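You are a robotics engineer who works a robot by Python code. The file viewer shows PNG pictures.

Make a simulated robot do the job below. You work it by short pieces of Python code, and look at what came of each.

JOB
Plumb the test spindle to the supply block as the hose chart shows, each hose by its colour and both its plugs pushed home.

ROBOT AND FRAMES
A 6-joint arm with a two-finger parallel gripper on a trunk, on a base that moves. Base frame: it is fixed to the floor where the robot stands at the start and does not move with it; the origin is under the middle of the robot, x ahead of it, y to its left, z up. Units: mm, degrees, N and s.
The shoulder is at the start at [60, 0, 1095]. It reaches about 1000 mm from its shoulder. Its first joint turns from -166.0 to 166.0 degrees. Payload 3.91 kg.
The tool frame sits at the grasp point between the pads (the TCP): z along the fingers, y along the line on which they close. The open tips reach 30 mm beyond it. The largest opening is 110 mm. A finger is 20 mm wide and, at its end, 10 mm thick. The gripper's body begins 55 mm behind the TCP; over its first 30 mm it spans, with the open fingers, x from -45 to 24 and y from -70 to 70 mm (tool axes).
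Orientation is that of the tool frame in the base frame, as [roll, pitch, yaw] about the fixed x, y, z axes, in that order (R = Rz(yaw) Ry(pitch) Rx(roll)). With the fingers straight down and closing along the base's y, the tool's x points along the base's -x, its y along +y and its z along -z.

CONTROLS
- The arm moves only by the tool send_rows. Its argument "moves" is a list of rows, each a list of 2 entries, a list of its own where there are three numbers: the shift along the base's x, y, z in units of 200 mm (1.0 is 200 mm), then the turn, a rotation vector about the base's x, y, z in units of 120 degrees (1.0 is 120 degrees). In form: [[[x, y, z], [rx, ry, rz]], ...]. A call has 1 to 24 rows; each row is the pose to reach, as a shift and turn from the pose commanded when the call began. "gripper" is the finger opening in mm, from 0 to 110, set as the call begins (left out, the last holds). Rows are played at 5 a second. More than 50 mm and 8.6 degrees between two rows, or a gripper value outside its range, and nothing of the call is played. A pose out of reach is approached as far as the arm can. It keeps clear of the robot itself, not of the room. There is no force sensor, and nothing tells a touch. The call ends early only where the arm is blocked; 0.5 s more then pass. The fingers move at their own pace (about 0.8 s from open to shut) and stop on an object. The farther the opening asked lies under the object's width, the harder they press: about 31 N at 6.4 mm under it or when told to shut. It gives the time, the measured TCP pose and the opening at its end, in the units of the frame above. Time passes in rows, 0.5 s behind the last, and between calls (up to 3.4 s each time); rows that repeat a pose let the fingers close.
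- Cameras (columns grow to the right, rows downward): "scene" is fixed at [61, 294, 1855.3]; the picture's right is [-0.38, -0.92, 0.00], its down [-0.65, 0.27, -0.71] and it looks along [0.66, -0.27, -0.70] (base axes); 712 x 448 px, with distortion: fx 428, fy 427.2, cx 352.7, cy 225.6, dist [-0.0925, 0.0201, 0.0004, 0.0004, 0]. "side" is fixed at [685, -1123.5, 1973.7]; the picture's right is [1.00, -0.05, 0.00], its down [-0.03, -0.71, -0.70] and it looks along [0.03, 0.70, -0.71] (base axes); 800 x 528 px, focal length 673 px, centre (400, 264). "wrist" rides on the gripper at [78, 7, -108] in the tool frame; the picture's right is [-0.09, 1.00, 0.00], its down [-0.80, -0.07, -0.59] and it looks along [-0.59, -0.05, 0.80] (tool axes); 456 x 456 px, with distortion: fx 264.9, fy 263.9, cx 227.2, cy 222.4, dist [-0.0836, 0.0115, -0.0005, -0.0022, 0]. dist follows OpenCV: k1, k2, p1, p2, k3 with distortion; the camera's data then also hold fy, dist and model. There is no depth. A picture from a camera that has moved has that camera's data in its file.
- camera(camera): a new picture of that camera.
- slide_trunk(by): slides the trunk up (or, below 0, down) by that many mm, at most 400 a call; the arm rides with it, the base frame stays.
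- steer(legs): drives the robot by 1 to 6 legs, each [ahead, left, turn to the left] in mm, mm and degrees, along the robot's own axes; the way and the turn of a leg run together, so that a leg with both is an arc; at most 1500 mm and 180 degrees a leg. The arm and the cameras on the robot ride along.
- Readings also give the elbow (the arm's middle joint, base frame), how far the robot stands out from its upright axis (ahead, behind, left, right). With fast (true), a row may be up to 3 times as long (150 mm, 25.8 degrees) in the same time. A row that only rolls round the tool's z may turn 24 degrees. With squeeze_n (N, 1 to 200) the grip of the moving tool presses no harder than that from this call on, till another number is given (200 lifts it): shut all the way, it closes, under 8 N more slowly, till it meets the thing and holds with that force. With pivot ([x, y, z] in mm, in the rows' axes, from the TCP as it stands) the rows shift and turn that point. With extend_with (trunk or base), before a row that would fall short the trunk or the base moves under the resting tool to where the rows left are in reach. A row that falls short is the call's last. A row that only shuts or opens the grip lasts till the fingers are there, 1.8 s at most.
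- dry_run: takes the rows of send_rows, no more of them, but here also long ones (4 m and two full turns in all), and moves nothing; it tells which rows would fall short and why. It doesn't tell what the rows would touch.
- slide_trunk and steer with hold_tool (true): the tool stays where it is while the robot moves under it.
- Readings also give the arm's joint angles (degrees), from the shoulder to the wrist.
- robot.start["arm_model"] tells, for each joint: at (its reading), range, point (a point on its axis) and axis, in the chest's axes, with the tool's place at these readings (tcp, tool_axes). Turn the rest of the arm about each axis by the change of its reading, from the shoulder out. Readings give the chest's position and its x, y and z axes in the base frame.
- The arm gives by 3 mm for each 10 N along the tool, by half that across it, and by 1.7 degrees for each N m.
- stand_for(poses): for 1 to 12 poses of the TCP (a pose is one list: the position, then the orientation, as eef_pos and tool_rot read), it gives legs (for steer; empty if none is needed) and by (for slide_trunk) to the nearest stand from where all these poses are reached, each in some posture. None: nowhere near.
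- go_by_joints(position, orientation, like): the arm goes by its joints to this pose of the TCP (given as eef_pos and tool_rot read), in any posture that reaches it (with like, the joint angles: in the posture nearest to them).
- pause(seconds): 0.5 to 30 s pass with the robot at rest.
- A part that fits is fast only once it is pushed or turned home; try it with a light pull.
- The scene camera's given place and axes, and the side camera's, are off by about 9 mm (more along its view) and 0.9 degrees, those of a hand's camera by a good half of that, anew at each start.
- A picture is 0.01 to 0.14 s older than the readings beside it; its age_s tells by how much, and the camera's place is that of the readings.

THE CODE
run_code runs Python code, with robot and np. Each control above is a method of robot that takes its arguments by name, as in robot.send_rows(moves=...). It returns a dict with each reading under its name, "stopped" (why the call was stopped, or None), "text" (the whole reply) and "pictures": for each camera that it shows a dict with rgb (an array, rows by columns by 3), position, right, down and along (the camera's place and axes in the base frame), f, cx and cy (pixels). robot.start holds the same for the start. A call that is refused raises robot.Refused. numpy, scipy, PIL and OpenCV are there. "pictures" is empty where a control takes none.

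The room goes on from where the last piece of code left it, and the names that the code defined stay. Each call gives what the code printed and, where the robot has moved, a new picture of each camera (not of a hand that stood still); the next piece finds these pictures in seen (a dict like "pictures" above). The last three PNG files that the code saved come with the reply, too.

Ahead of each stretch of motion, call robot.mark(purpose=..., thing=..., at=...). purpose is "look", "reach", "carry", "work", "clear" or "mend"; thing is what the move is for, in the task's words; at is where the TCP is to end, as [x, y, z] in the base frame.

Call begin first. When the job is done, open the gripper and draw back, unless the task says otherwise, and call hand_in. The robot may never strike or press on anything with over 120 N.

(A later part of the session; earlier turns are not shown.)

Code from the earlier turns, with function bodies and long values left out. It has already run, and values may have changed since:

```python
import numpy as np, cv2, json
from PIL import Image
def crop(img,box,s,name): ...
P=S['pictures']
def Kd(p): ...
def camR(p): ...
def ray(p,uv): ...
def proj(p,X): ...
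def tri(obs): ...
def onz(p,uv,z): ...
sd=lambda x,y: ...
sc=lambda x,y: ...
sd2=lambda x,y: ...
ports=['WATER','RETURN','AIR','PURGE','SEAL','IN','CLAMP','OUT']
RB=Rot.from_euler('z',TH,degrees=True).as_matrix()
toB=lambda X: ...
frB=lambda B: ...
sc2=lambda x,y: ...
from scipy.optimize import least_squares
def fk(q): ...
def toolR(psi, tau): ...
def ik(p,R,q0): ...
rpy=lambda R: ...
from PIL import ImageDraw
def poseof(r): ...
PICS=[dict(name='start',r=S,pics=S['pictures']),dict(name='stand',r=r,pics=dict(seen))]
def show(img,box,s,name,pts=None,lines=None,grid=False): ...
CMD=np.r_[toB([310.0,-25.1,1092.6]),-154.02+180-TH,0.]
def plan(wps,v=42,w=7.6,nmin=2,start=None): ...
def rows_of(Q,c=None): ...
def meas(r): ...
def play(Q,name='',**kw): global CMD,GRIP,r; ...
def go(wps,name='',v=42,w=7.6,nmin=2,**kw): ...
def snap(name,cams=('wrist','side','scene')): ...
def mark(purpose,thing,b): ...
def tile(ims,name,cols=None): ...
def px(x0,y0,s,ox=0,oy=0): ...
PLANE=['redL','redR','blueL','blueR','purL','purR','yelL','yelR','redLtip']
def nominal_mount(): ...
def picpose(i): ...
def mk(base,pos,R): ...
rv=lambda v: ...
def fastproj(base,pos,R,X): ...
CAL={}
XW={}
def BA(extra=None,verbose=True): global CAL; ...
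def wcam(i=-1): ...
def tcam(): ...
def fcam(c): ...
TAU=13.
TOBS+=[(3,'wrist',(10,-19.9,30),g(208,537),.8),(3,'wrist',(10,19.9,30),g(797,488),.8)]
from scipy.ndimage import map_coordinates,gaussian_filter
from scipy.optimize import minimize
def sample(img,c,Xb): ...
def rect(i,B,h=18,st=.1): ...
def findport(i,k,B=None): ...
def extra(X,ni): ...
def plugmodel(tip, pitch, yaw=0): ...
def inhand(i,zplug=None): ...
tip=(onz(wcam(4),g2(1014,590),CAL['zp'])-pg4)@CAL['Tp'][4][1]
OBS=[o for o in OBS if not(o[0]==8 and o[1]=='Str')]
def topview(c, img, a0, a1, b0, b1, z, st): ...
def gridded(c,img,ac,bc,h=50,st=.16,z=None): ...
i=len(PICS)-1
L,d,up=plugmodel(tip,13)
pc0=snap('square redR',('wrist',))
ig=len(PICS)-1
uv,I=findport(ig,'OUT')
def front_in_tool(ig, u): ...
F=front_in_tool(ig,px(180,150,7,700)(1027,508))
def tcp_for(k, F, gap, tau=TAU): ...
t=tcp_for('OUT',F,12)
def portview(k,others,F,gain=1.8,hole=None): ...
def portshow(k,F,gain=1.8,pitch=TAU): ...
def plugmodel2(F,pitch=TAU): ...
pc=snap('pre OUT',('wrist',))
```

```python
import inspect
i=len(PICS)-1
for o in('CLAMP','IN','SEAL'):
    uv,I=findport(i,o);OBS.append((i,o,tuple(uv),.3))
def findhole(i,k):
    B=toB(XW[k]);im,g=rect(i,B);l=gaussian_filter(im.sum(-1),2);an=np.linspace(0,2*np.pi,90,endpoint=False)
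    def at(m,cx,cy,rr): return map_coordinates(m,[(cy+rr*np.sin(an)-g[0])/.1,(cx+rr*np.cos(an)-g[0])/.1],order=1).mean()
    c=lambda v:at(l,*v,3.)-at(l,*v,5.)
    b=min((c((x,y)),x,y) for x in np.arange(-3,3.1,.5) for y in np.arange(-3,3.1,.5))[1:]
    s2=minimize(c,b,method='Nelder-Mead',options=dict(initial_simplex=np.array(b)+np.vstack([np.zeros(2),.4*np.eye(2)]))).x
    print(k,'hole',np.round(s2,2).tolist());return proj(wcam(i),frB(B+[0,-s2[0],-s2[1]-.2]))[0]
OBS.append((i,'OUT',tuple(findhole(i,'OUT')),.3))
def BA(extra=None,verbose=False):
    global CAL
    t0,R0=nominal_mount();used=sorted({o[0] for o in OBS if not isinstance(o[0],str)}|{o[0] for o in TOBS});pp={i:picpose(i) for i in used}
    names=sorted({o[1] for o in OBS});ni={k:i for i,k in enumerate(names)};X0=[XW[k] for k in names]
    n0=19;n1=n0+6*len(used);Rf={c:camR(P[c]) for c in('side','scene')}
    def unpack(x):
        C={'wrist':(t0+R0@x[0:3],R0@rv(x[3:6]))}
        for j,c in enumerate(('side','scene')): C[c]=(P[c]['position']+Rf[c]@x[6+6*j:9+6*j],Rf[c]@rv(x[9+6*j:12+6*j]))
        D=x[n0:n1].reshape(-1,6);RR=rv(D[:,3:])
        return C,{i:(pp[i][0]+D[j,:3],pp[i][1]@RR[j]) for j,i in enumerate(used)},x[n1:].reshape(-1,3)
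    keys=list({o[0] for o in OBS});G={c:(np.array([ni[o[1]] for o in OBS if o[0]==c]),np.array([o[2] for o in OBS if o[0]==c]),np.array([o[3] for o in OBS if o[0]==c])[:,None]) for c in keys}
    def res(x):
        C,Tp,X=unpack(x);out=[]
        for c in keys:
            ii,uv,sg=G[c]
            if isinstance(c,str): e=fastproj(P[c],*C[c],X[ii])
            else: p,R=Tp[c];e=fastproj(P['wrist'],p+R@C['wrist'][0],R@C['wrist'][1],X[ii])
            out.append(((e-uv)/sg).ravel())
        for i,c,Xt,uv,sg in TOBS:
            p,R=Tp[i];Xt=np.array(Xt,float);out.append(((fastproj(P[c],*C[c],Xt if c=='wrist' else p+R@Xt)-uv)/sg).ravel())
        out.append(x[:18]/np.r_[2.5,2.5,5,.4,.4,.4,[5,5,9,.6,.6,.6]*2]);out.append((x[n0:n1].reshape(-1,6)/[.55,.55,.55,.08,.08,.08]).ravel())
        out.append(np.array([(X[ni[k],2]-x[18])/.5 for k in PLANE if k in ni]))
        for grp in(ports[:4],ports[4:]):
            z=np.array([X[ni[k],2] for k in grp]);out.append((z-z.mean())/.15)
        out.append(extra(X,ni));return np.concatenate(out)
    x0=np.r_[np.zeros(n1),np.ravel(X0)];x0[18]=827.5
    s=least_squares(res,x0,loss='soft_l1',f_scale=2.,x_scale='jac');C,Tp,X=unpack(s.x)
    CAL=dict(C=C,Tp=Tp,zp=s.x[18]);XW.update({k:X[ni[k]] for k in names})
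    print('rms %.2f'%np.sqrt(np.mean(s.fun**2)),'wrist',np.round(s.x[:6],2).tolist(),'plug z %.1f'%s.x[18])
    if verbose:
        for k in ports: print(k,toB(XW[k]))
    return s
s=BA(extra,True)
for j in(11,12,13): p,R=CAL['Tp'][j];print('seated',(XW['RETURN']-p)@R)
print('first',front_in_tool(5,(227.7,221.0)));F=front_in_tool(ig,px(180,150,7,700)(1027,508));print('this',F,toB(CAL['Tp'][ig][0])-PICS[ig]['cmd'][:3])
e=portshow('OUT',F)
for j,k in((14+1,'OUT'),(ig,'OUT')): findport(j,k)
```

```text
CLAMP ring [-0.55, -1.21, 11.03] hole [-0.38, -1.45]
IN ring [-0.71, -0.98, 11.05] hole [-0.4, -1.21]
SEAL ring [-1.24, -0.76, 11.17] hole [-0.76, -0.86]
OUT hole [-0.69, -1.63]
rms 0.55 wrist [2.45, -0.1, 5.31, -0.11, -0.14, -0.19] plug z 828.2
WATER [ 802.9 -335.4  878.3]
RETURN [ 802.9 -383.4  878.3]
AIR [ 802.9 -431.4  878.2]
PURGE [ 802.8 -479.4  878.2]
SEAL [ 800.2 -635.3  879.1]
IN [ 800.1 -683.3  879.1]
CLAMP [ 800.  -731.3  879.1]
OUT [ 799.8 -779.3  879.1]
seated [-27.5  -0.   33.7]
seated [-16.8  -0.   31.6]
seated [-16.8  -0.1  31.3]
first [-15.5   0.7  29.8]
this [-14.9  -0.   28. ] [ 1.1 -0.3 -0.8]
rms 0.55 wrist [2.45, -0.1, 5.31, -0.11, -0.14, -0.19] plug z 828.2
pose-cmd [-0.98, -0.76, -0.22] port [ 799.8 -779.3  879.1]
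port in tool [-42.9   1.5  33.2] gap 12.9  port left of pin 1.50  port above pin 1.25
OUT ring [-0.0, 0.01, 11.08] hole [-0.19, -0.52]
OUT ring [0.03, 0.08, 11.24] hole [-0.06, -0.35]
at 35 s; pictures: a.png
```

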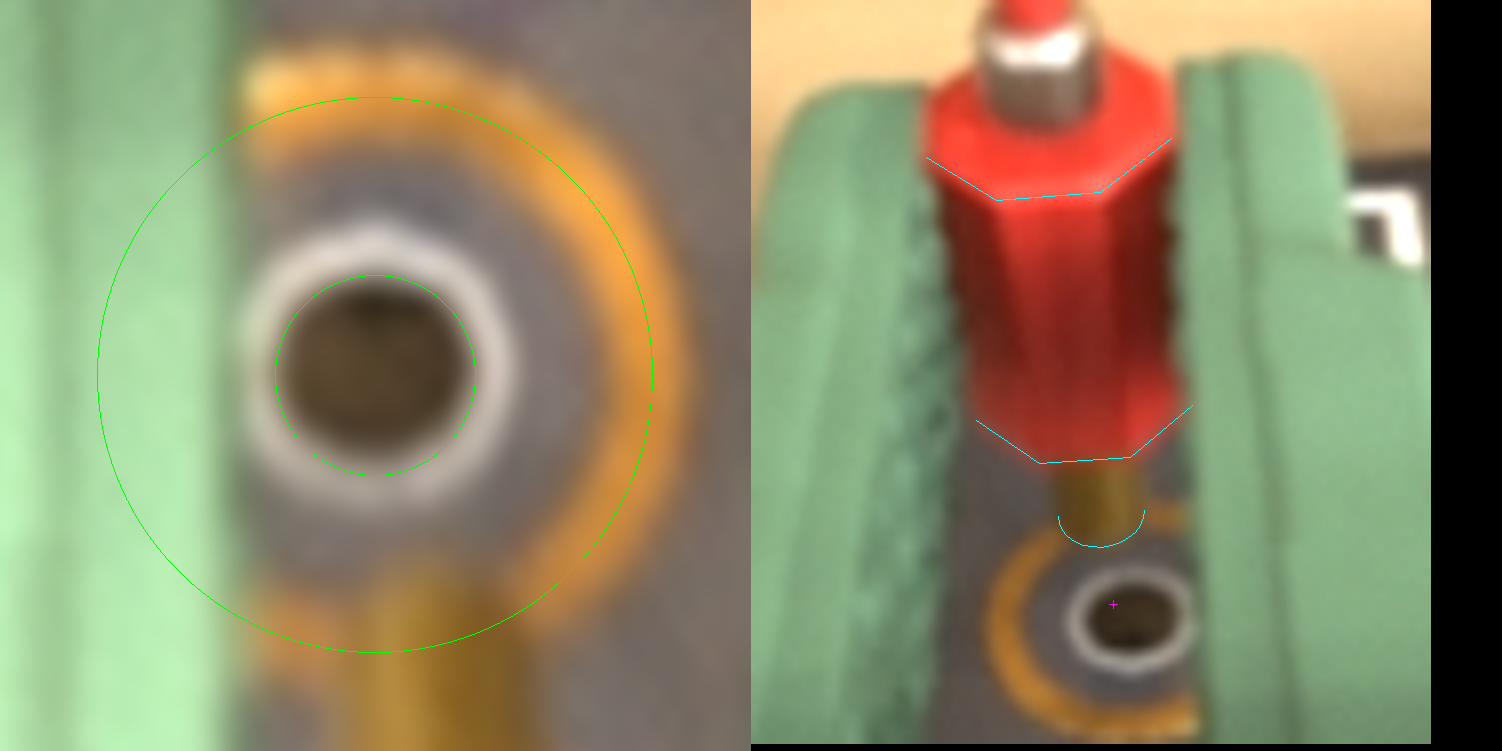

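```python
b_,z_=CMD[1]+1.5,CMD[2]+1.1
mark('work','push the red plug home in OUT',[780,b_,z_])
play([[756,b_,z_,0,TAU],[761,b_,z_,0,TAU],[764.5,b_,z_,0,TAU],[767,b_,z_,0,TAU]],'enter OUT')
e=portview('OUT',['CLAMP','IN'],F)
```

```text
enter OUT t 36.1 n 4 cmd [ 767.  -778.2  903.     0.    13. ] meas-cmd [-3.25, -0.7, 0.42, -0.34, -0.4] roll -0.00 w 15.3 q [23.5, 56.9, 0.0, 43.2, 5.2, 68.3, -24.4] chest z 945.3
CLAMP ring [0.21, -1.06, 10.93] hole [0.37, -1.3]
IN ring [0.69, -1.03, 10.93] hole [0.95, -1.25]
rms 0.55 wrist [2.46, -0.06, 5.23, -0.1, -0.15, -0.18] plug z 828.3
pose-cmd [-3.89, -0.31, -0.02] port [ 800.  -779.2  879.3]
port in tool [-30.8  -0.6  31.2] gap 0.7  port left of pin -0.55  port above pin 0.49
at 36 s; pictures: scene, wrist, side, a.png
```

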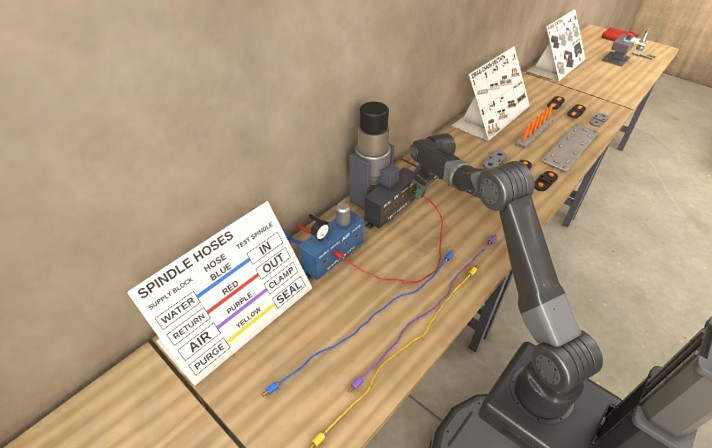

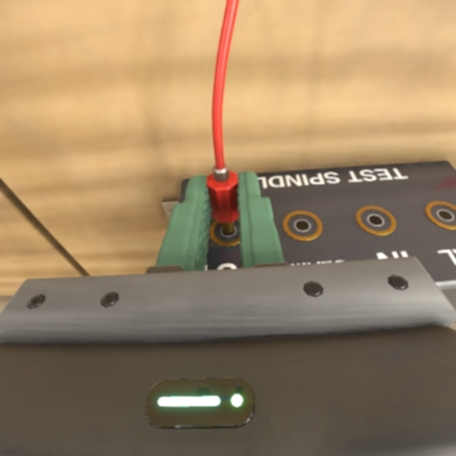

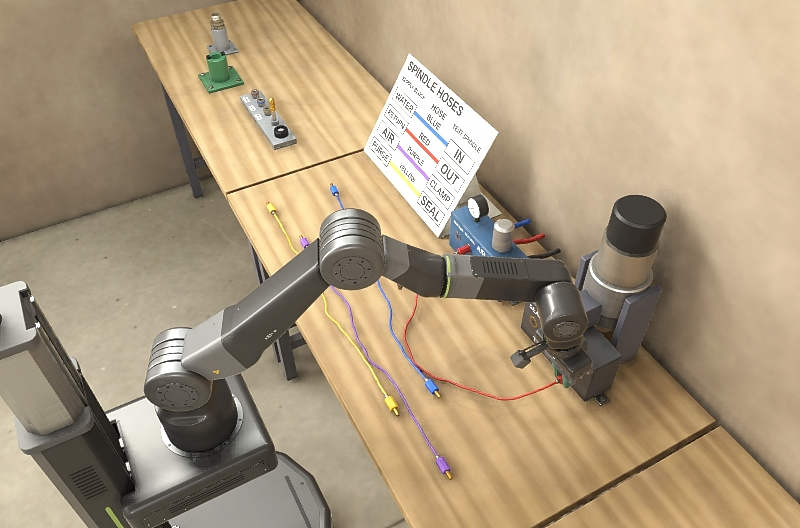

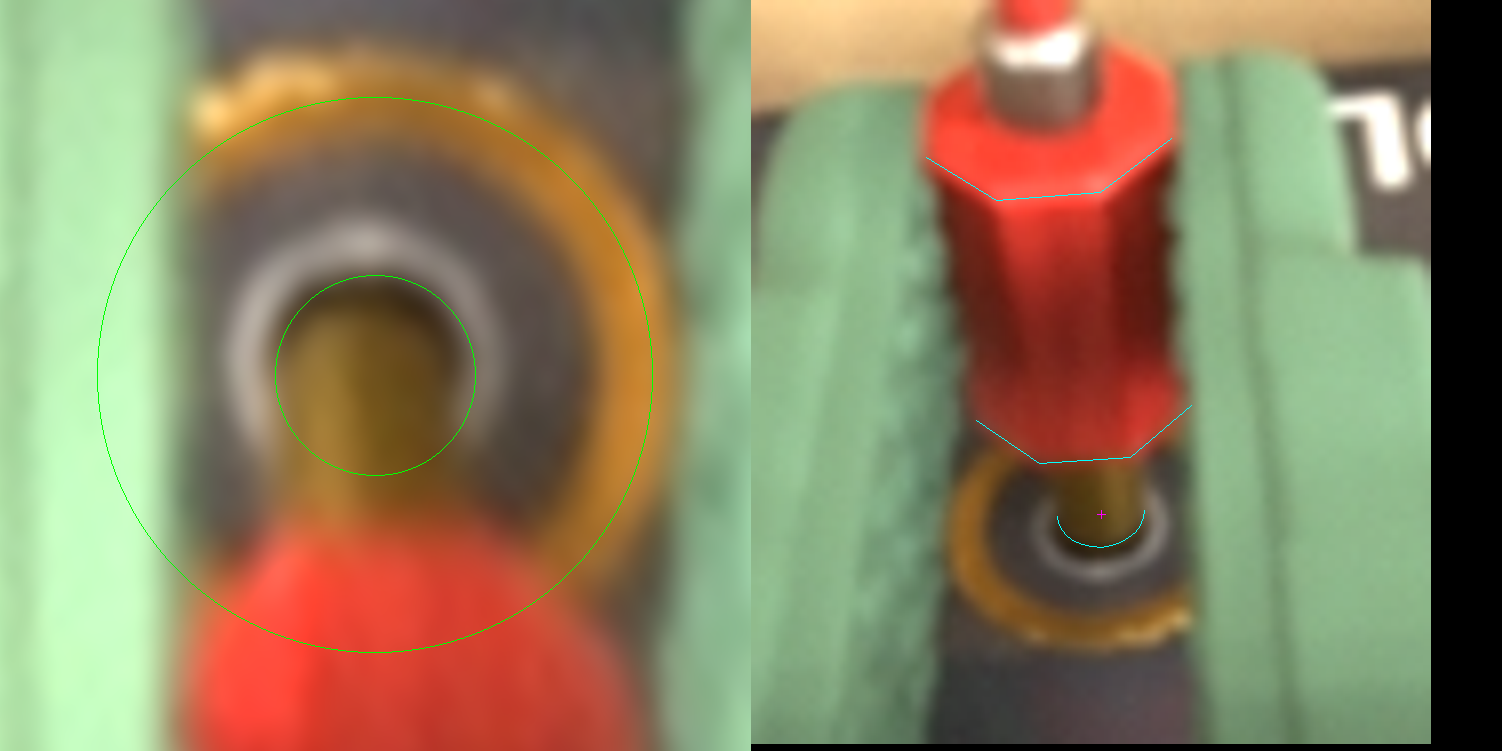

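```python
play([[768.5,b_-.1,z_+.2,0,TAU+.2],[770,b_-.1,z_+.3,0,TAU+.4]],'push')
e=portview('OUT',['CLAMP','IN'],F)
```

```text
push t 36.8 n 2 cmd [ 770.  -778.3  903.3    0.    13.4] meas-cmd [-5.89, -0.77, 0.42, -0.34, -1.4] roll 0.00 w 15.3 q [23.4, 57.4, 0.0, 42.3, 5.0, 69.3, -24.2] chest z 945.6
CLAMP ring [1.12, -1.11, 10.9] hole [1.27, -1.31]
IN ring [1.51, -0.96, 10.91] hole [1.81, -1.24]
rms 0.55 wrist [2.54, -0.01, 5.21, -0.08, -0.16, -0.18] plug z 828.2
pose-cmd [-6.51, -0.7, 0.28] port [ 800.2 -779.4  879.2]
port in tool [-30.8  -0.2  31.4] gap 0.8  port left of pin -0.21  port above pin 0.21
at 37 s; pictures: scene, wrist, side, a.png
```

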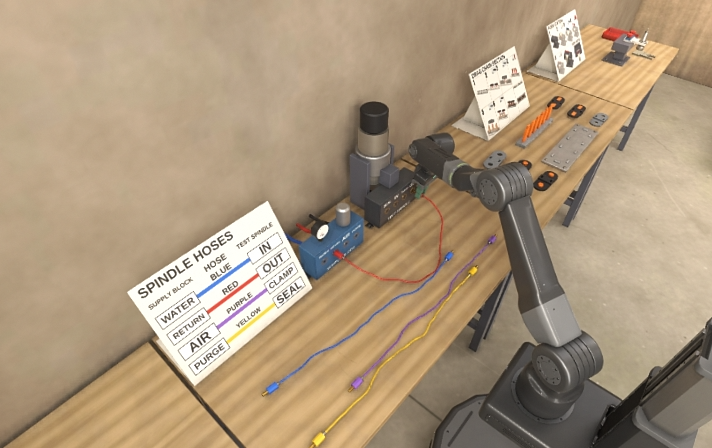

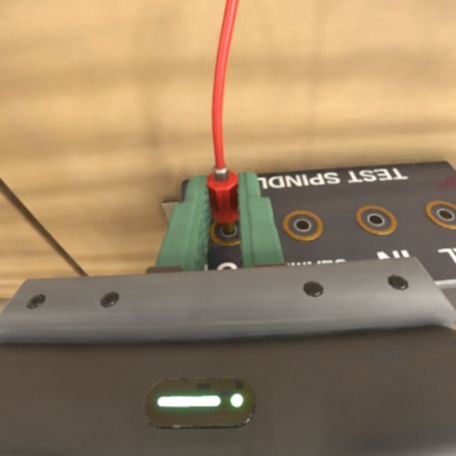

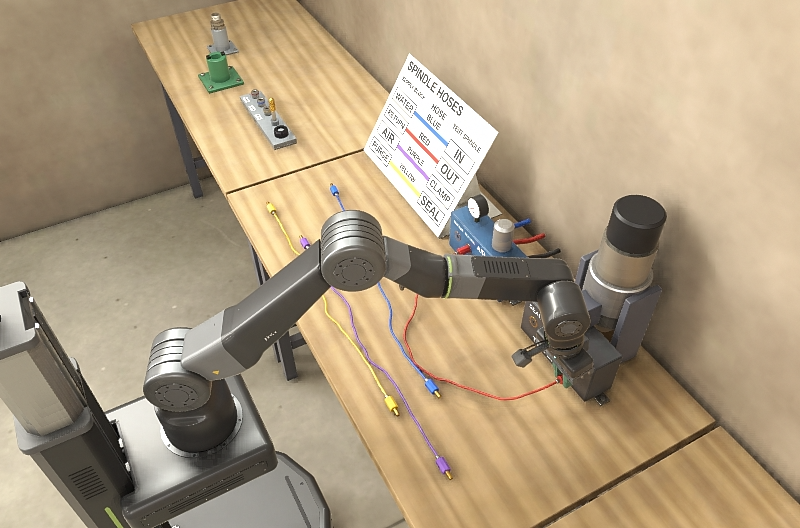

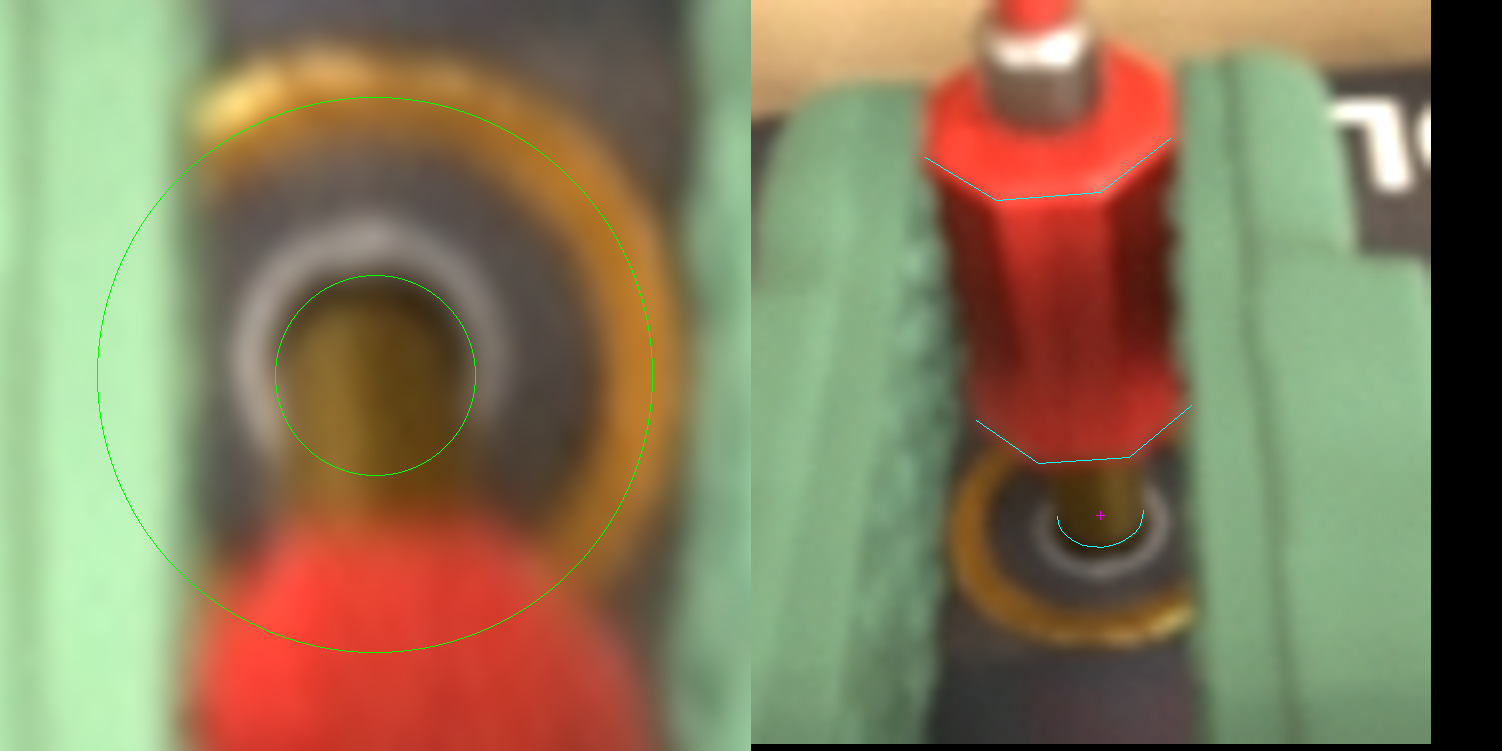

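```python
mark('mend','line the red plug up with OUT',[768,b_,z_+.7])
play([[765,b_-.2,z_+.6,0,TAU+.3],[764,b_-.2,z_+.7,0,TAU+.3],[766,b_-.2,z_+.7,0,TAU+.3],[768,b_-.2,z_+.7,0,TAU+.3]],'again')
e=portview('OUT',['CLAMP','IN'],F)
```

```text
again t 37.9 n 4 cmd [ 768.  -778.4  903.7    0.    13.3] meas-cmd [-0.79, -1.16, 0.12, -0.32, -0.1] roll 0.10 w 15.3 q [23.5, 57.0, 0.0, 42.9, 5.5, 67.9, -24.4] chest z 945.6
CLAMP ring [0.7, -0.97, 10.94] hole [0.89, -1.22]
IN ring [1.06, -0.86, 10.97] hole [1.3, -1.14]
rms 0.55 wrist [2.57, -0.02, 5.19, -0.07, -0.16, -0.18] plug z 828.2
pose-cmd [-0.92, -0.62, 0.27] port [ 800.3 -779.5  879.3]
port in tool [-26.8  -0.3  31.6] gap -3.1  port left of pin -0.27  port above pin -0.87
at 38 s; pictures: scene, wrist, side, a.png
```

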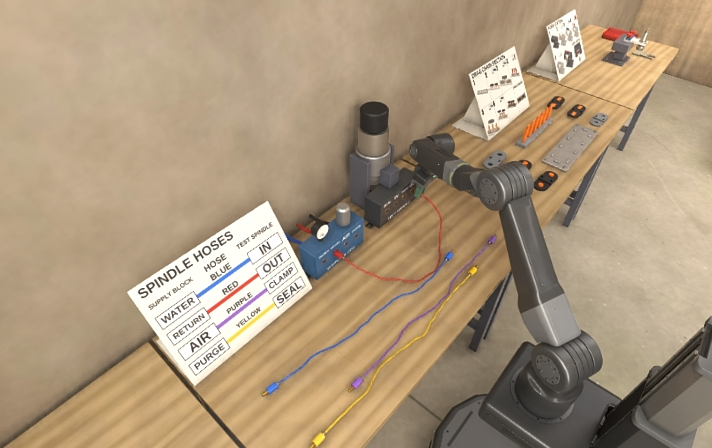

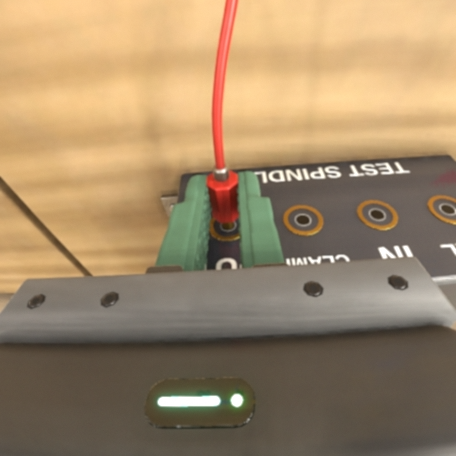

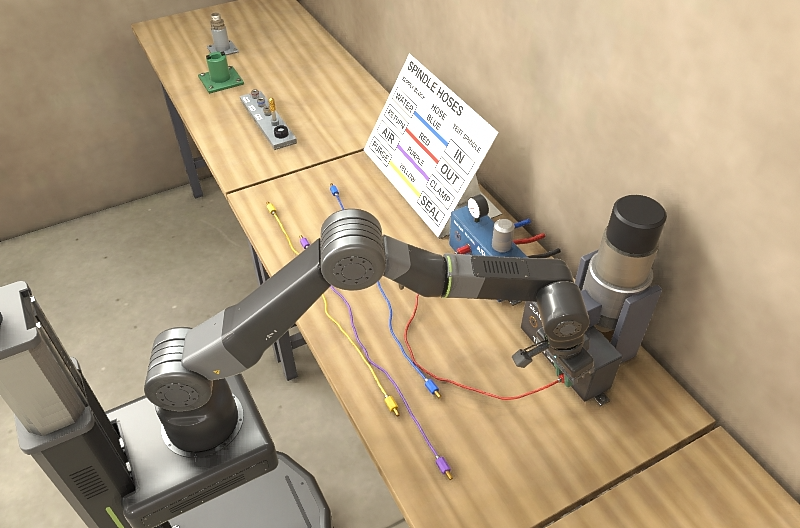

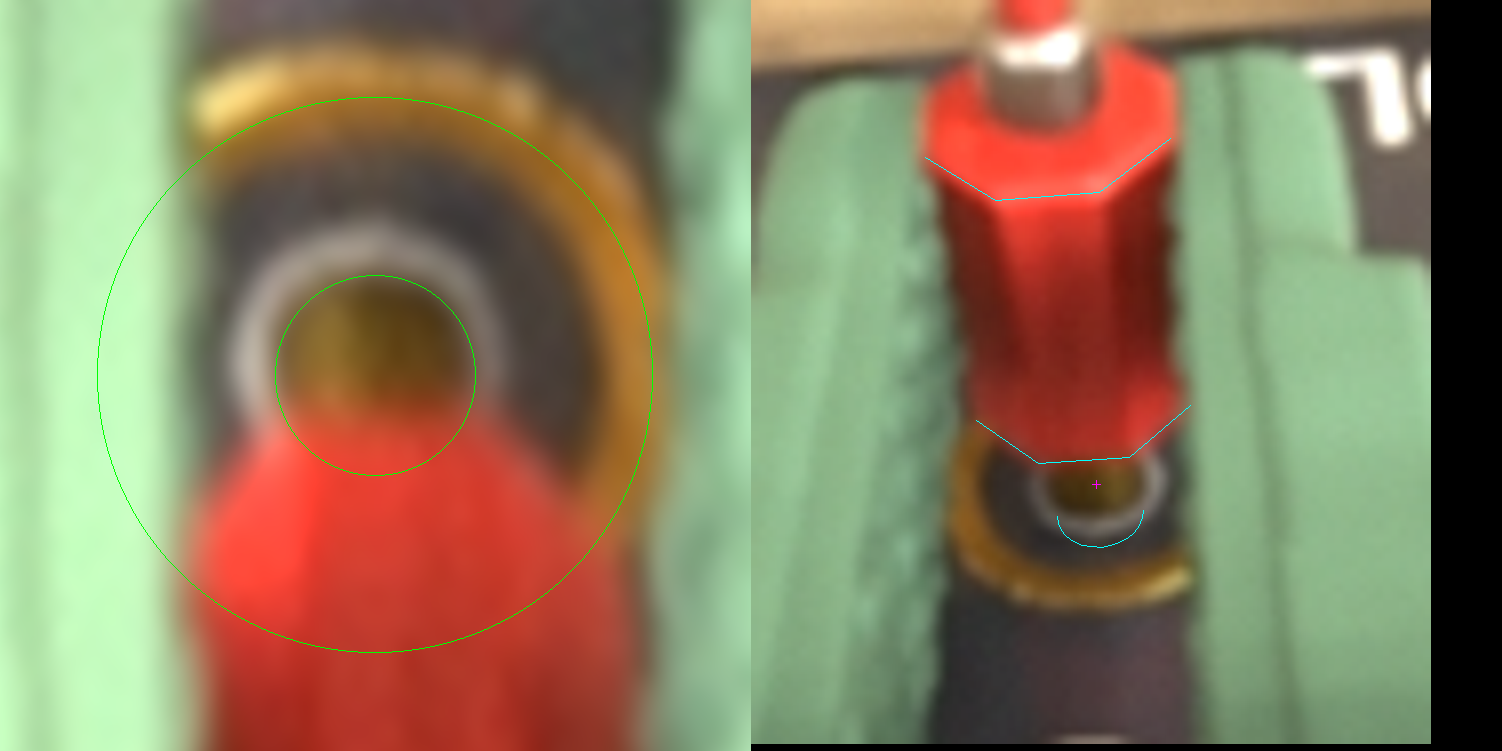

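```python
mark('work','push the red plug home in OUT',[779,b_,z_])
bb,zz=CMD[1],CMD[2]
play([[a,bb,zz,0,TAU+.3] for a in(772,776,779.5,782.5,784.5)],'home')
e=portview('OUT',['CLAMP','IN'],F);Image.open('a.png').save('b.png')
seat=toB(CAL['Tp'][len(PICS)-1][0])[0]
mark('work','light pull on the red plug in OUT',[seat-3,bb,zz])
play([[seat+1.5,bb,zz,0,TAU+.1],[seat-3,bb,zz,0,TAU]],'pull')
e=portview('OUT',['CLAMP','IN'],F)
```

```text
home t 39.0 n 5 cmd [ 784.5 -778.4  903.7    0.    13.3] meas-cmd [-5.0, -0.51, 0.32, -0.32, -0.6] roll 0.10 w 15.3 q [23.0, 59.1, 0.0, 38.8, 5.1, 70.4, -23.7] chest z 946.8
CLAMP ring [0.07, 0.42, 11.03] hole [0.2, 0.19]
IN ring [0.09, 0.49, 11.05] hole [0.41, 0.17]
rms 0.54 wrist [2.57, 0.04, 5.2, -0.06, -0.16, -0.18] plug z 828.2
pose-cmd [-5.71, -0.68, 0.37] port [ 800.4 -779.5  879.2]
port in tool [-15.6  -0.3  29. ] gap -14.6  port left of pin -0.32  port above pin -0.82
pull t 39.6 n 2 cmd [ 775.8 -778.4  903.7    0.    13. ] meas-cmd [3.43, -0.38, 0.02, -0.19, 0.4] roll -0.19 w 15.3 q [23.1, 58.2, 0.0, 40.4, 5.2, 69.0, -24.0] chest z 945.7
CLAMP ring [-0.42, -0.01, 10.98] hole [-0.27, -0.33]
IN ring [-0.32, 0.31, 11.03] hole [-0.01, -0.0]
rms 0.54 wrist [2.53, 0.05, 5.14, -0.07, -0.16, -0.17] plug z 828.2
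pose-cmd [3.41, -0.35, -0.15] port [ 800.4 -779.4  879.2]
port in tool [-15.   -0.5  28.6] gap -15.3  port left of pin -0.53  port above pin -0.53
at 40 s; pictures: scene, wrist, side, b.png, a.png
```

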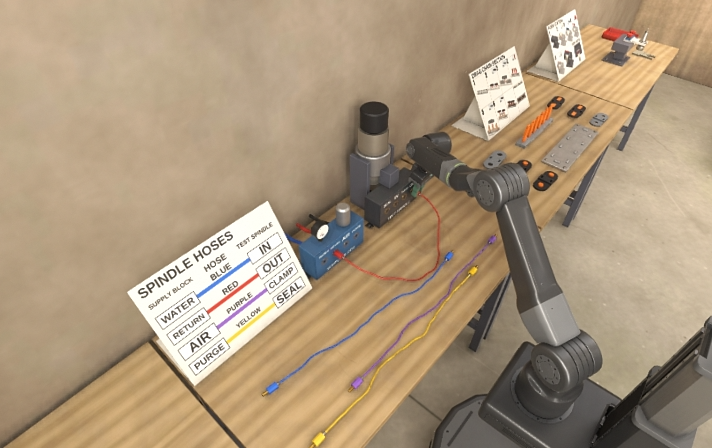

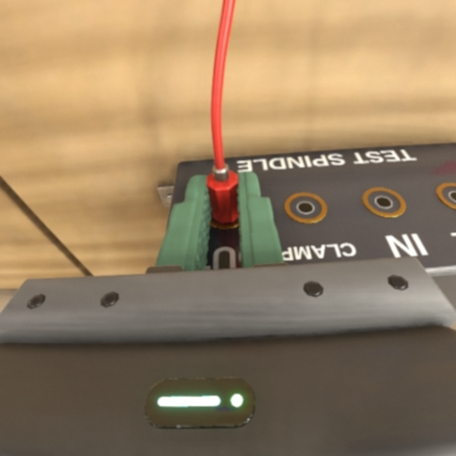

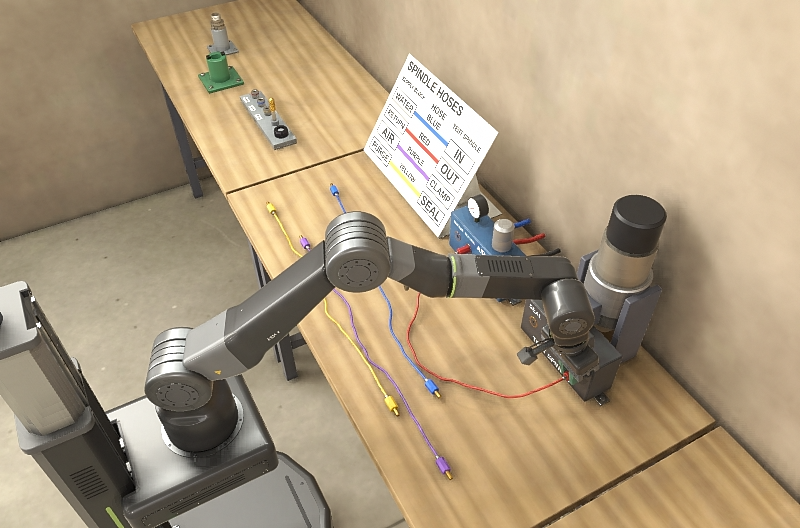

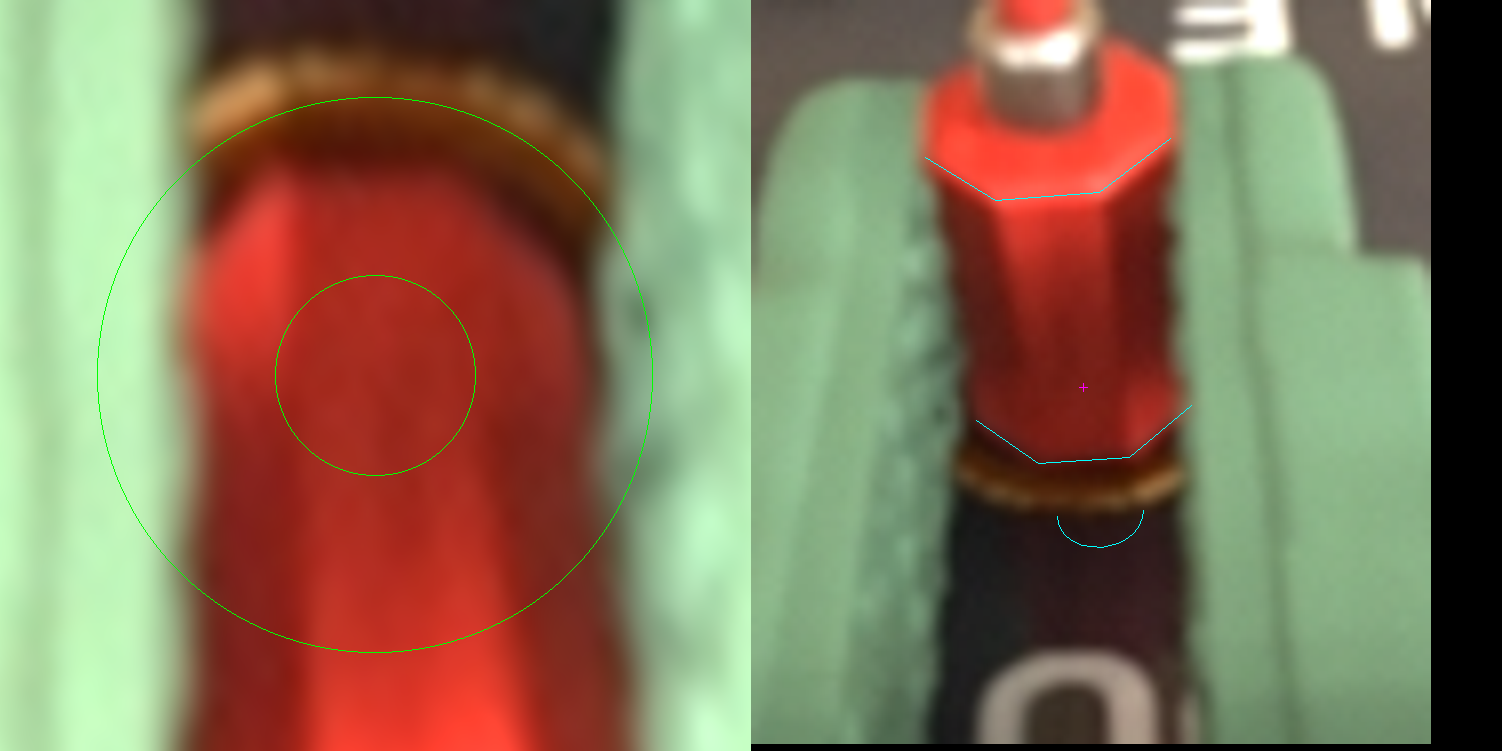

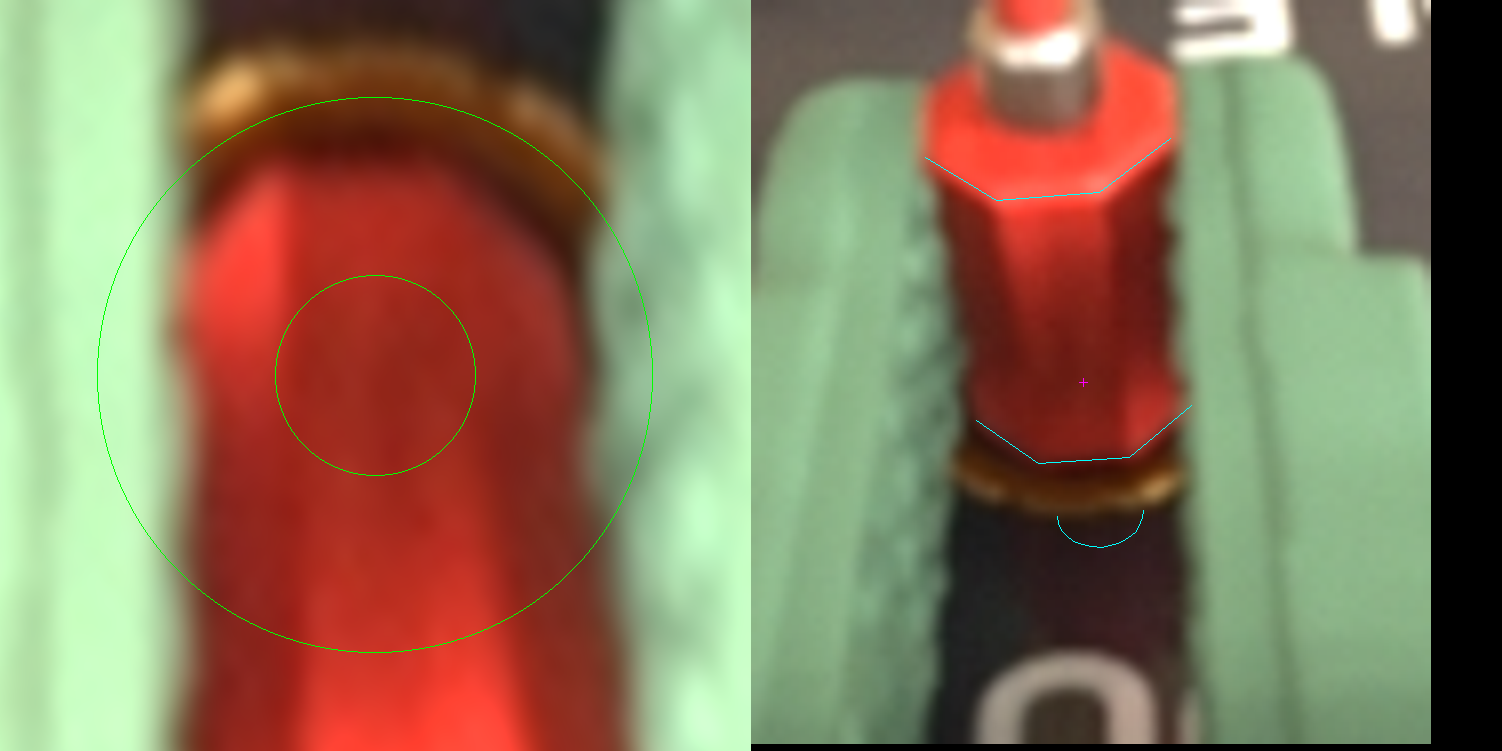

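```python
def bench(name='a.png',pics=None):
    pics=pics or snap('room',('wrist','side','scene'));ims=[]
    for c in('side','scene'):
        I=topview(fcam(c),pics[c]['rgb'],370,840,-900,100,824,.75);d=ImageDraw.Draw(I)
        for a in range(400,841,50): y=(840-a)/.75;d.line([0,y,8,y],fill=(0,0,0));d.text((10,y-5),str(a),fill=(0,0,0))
        for b in range(-900,101,50): x=(100-b)/.75;d.line([x,I.height-8,x,I.height],fill=(0,0,0));d.text((x-10,I.height-20),str(b),fill=(0,0,0))
        ims.append(I)
    tile(ims,name,1);return pics
pc=bench()
tile([gridded(fcam(c),pc[c]['rgb'],555,-645,h=60,st=.2) for c in('side','scene')],'b.png')
```

```text
at 40 s; pictures: a.png, b.png
```

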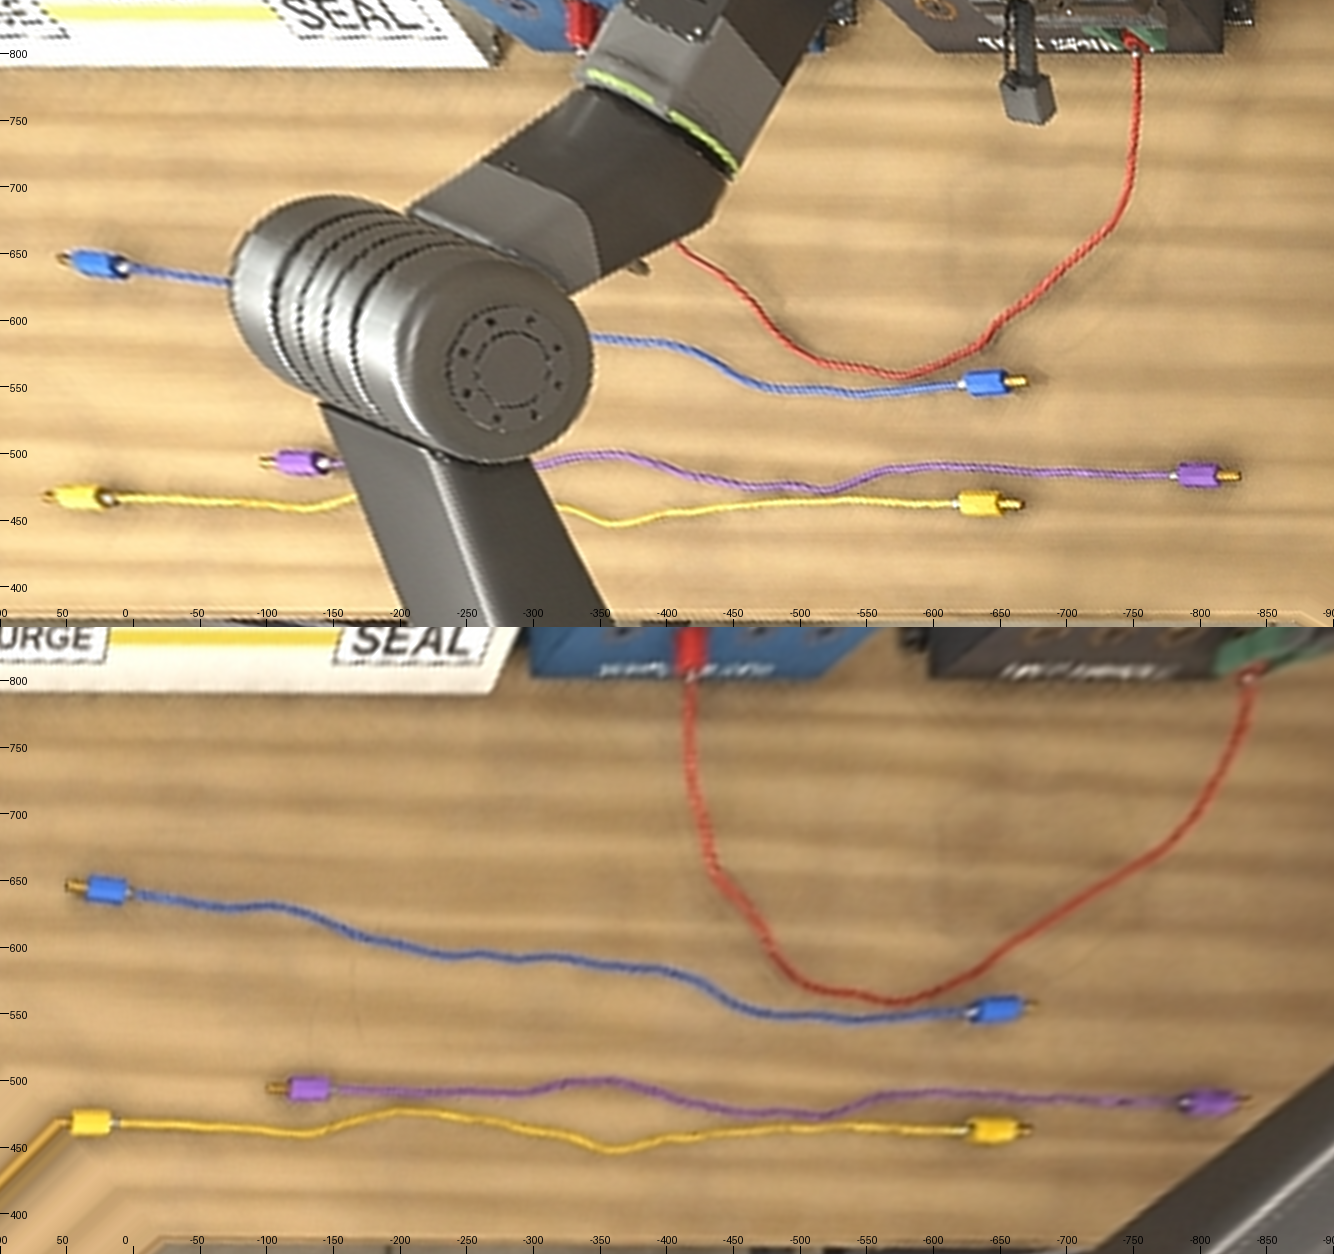

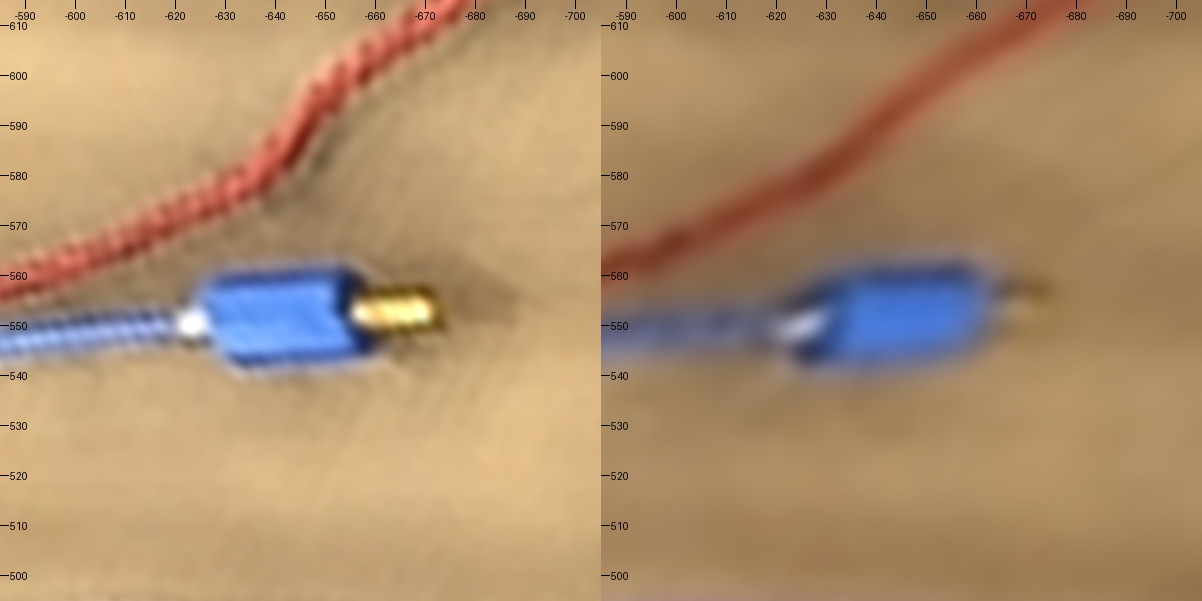

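```python
def grasp_tcp(c,psi,z=853.,back=8.4):
    d=np.array([np.cos(np.radians(psi)),np.sin(np.radians(psi))]);p=np.array(c)-back*d;return np.array([p[0],p[1],z,psi,TAU])
def above(g,h):
    d=np.array([np.cos(np.radians(g[3])),np.sin(np.radians(g[3]))]);q=g.copy();q[:2]-=d*h*.12;q[2]+=h;return q
def release(thing,seat,width=32):
    mark('clear',thing,[seat-10,CMD[1],945])
    play([[seat-.6,CMD[1],CMD[2]+.2,0,TAU]],'release',gripper=width)
g=grasp_tcp([551,-644],-86)
release('red plug in OUT',779.2)
mark('reach','blue hose, its plug for the test spindle',g)
go([[770,-777,942,0,TAU],[660,-700,962,-42,TAU],[560,-636,915,-82,TAU],above(g,26)],'pre blueR')
def plugview(c,h=45):
    pc=snap('over',('wrist',));gridded(wcam(),pc['wrist']['rgb'],c[0],c[1],h=h,st=.11).save('a.png');return pc
pc=plugview([552,-644])
```

```text
release t 41.0 n 1 cmd [ 778.6 -778.4  903.9    0.    13. ] meas-cmd [-0.78, -2.15, 1.02, -0.12, -0.2] roll 0.10 w 32.5 q [23.2, 58.6, 0.0, 39.5, 5.5, 70.1, -24.1] chest z 946.0
pre blueR t 44.4 n 15 cmd [ 550.2 -632.5  879.   -86.    13. ] meas-cmd [-1.15, -1.19, 0.5, -0.14, 0.1] roll -0.00 w 32.5 q [10.0, 32.2, 0.0, 98.1, -17.3, 47.9, 87.9] chest z 945.2
at 44 s; pictures: scene, wrist, side, a.png
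```

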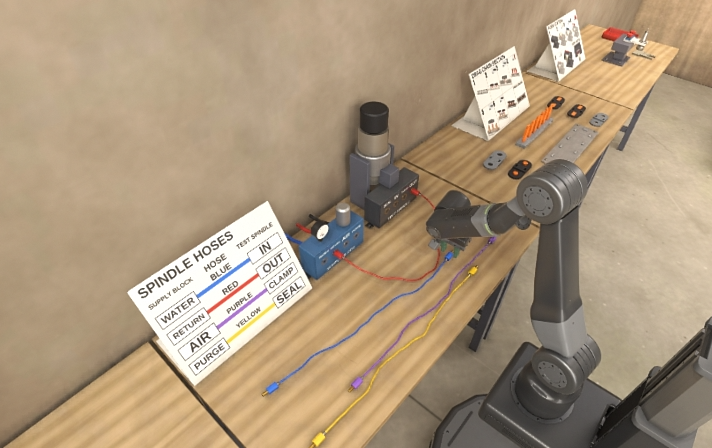

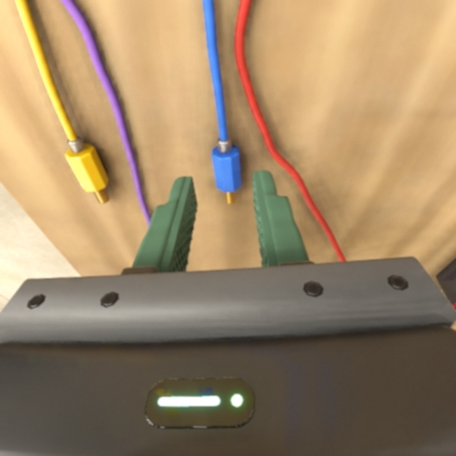

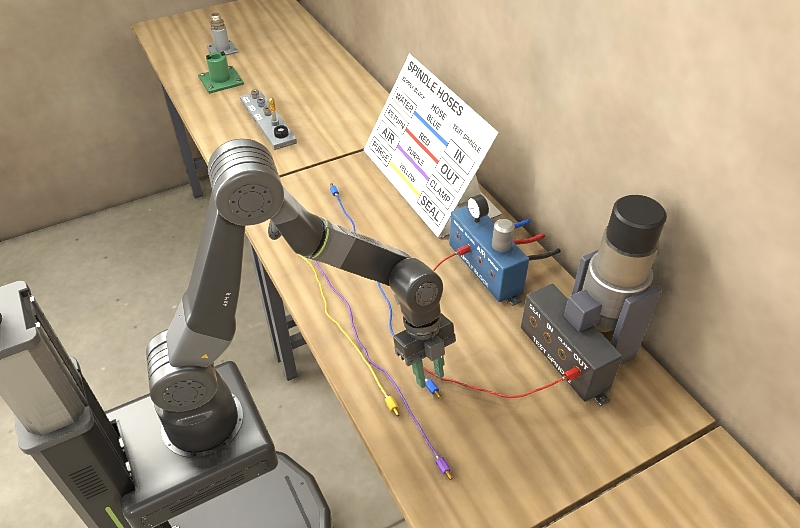

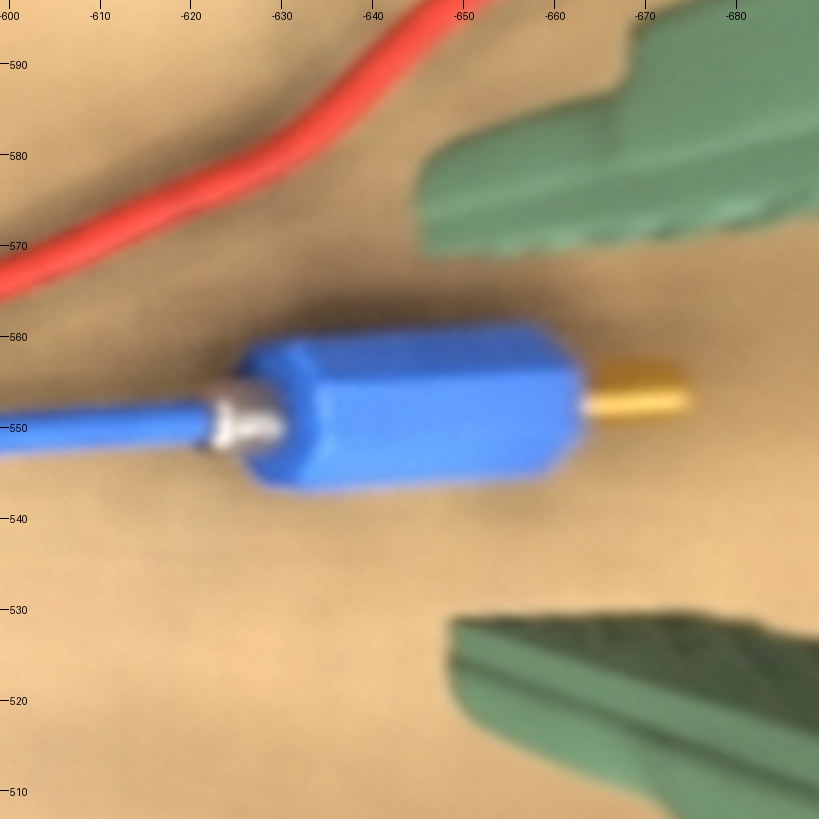

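```python
def take(c,psi,width=None,z=853.):
    bias=toB(picpose(len(PICS)-1)[0])-CMD[:3];g=grasp_tcp(c,psi,z);g[:2]-=.7*bias[:2];print('bias',bias)
    kw={} if width is None else dict(gripper=width)
    go([g],'down',v=16,nmin=3,**kw);snap('open',('wrist',))
    play([CMD],'shut',gripper=0);pc=snap('held',('wrist',))
    tile([show(PICS[j]['pics']['wrist']['rgb'],(200,160,256,240),11,None,None,[proj(tcam(),l) for l in plugmodel2(F)[0]]) for j in(-2,-1)],'a.png')
    for j in(-2,-1): print(toB(picpose(len(PICS)+j)[0])-CMD[:3])
    return len(PICS)-1
ig=take([552.0,-642.7],-86.4,27)
```

```text
bias [-0.4 -0.7  0.8]
down t 45.5 n 3 cmd [ 551.7 -633.8  853.   -86.4   13. ] meas-cmd [0.7, 0.72, 2.0, 0.24, 0.1] roll -0.10 w 26.6 q [10.0, 35.2, 0.0, 98.9, -18.4, 44.4, 89.4] chest z 945.1
shut t 46.3 n 1 cmd [ 551.7 -633.8  853.   -86.4   13. ] meas-cmd [0.34, 0.89, 1.5, -0.31, 0.1] roll -0.29 w 15.5 q [10.0, 35.3, 0.0, 98.9, -18.3, 44.6, 89.9] chest z 945.1
[0.9 0.6 1. ]
[0.6 0.5 1.2]
at 46 s; pictures: scene, wrist, side, a.png
```

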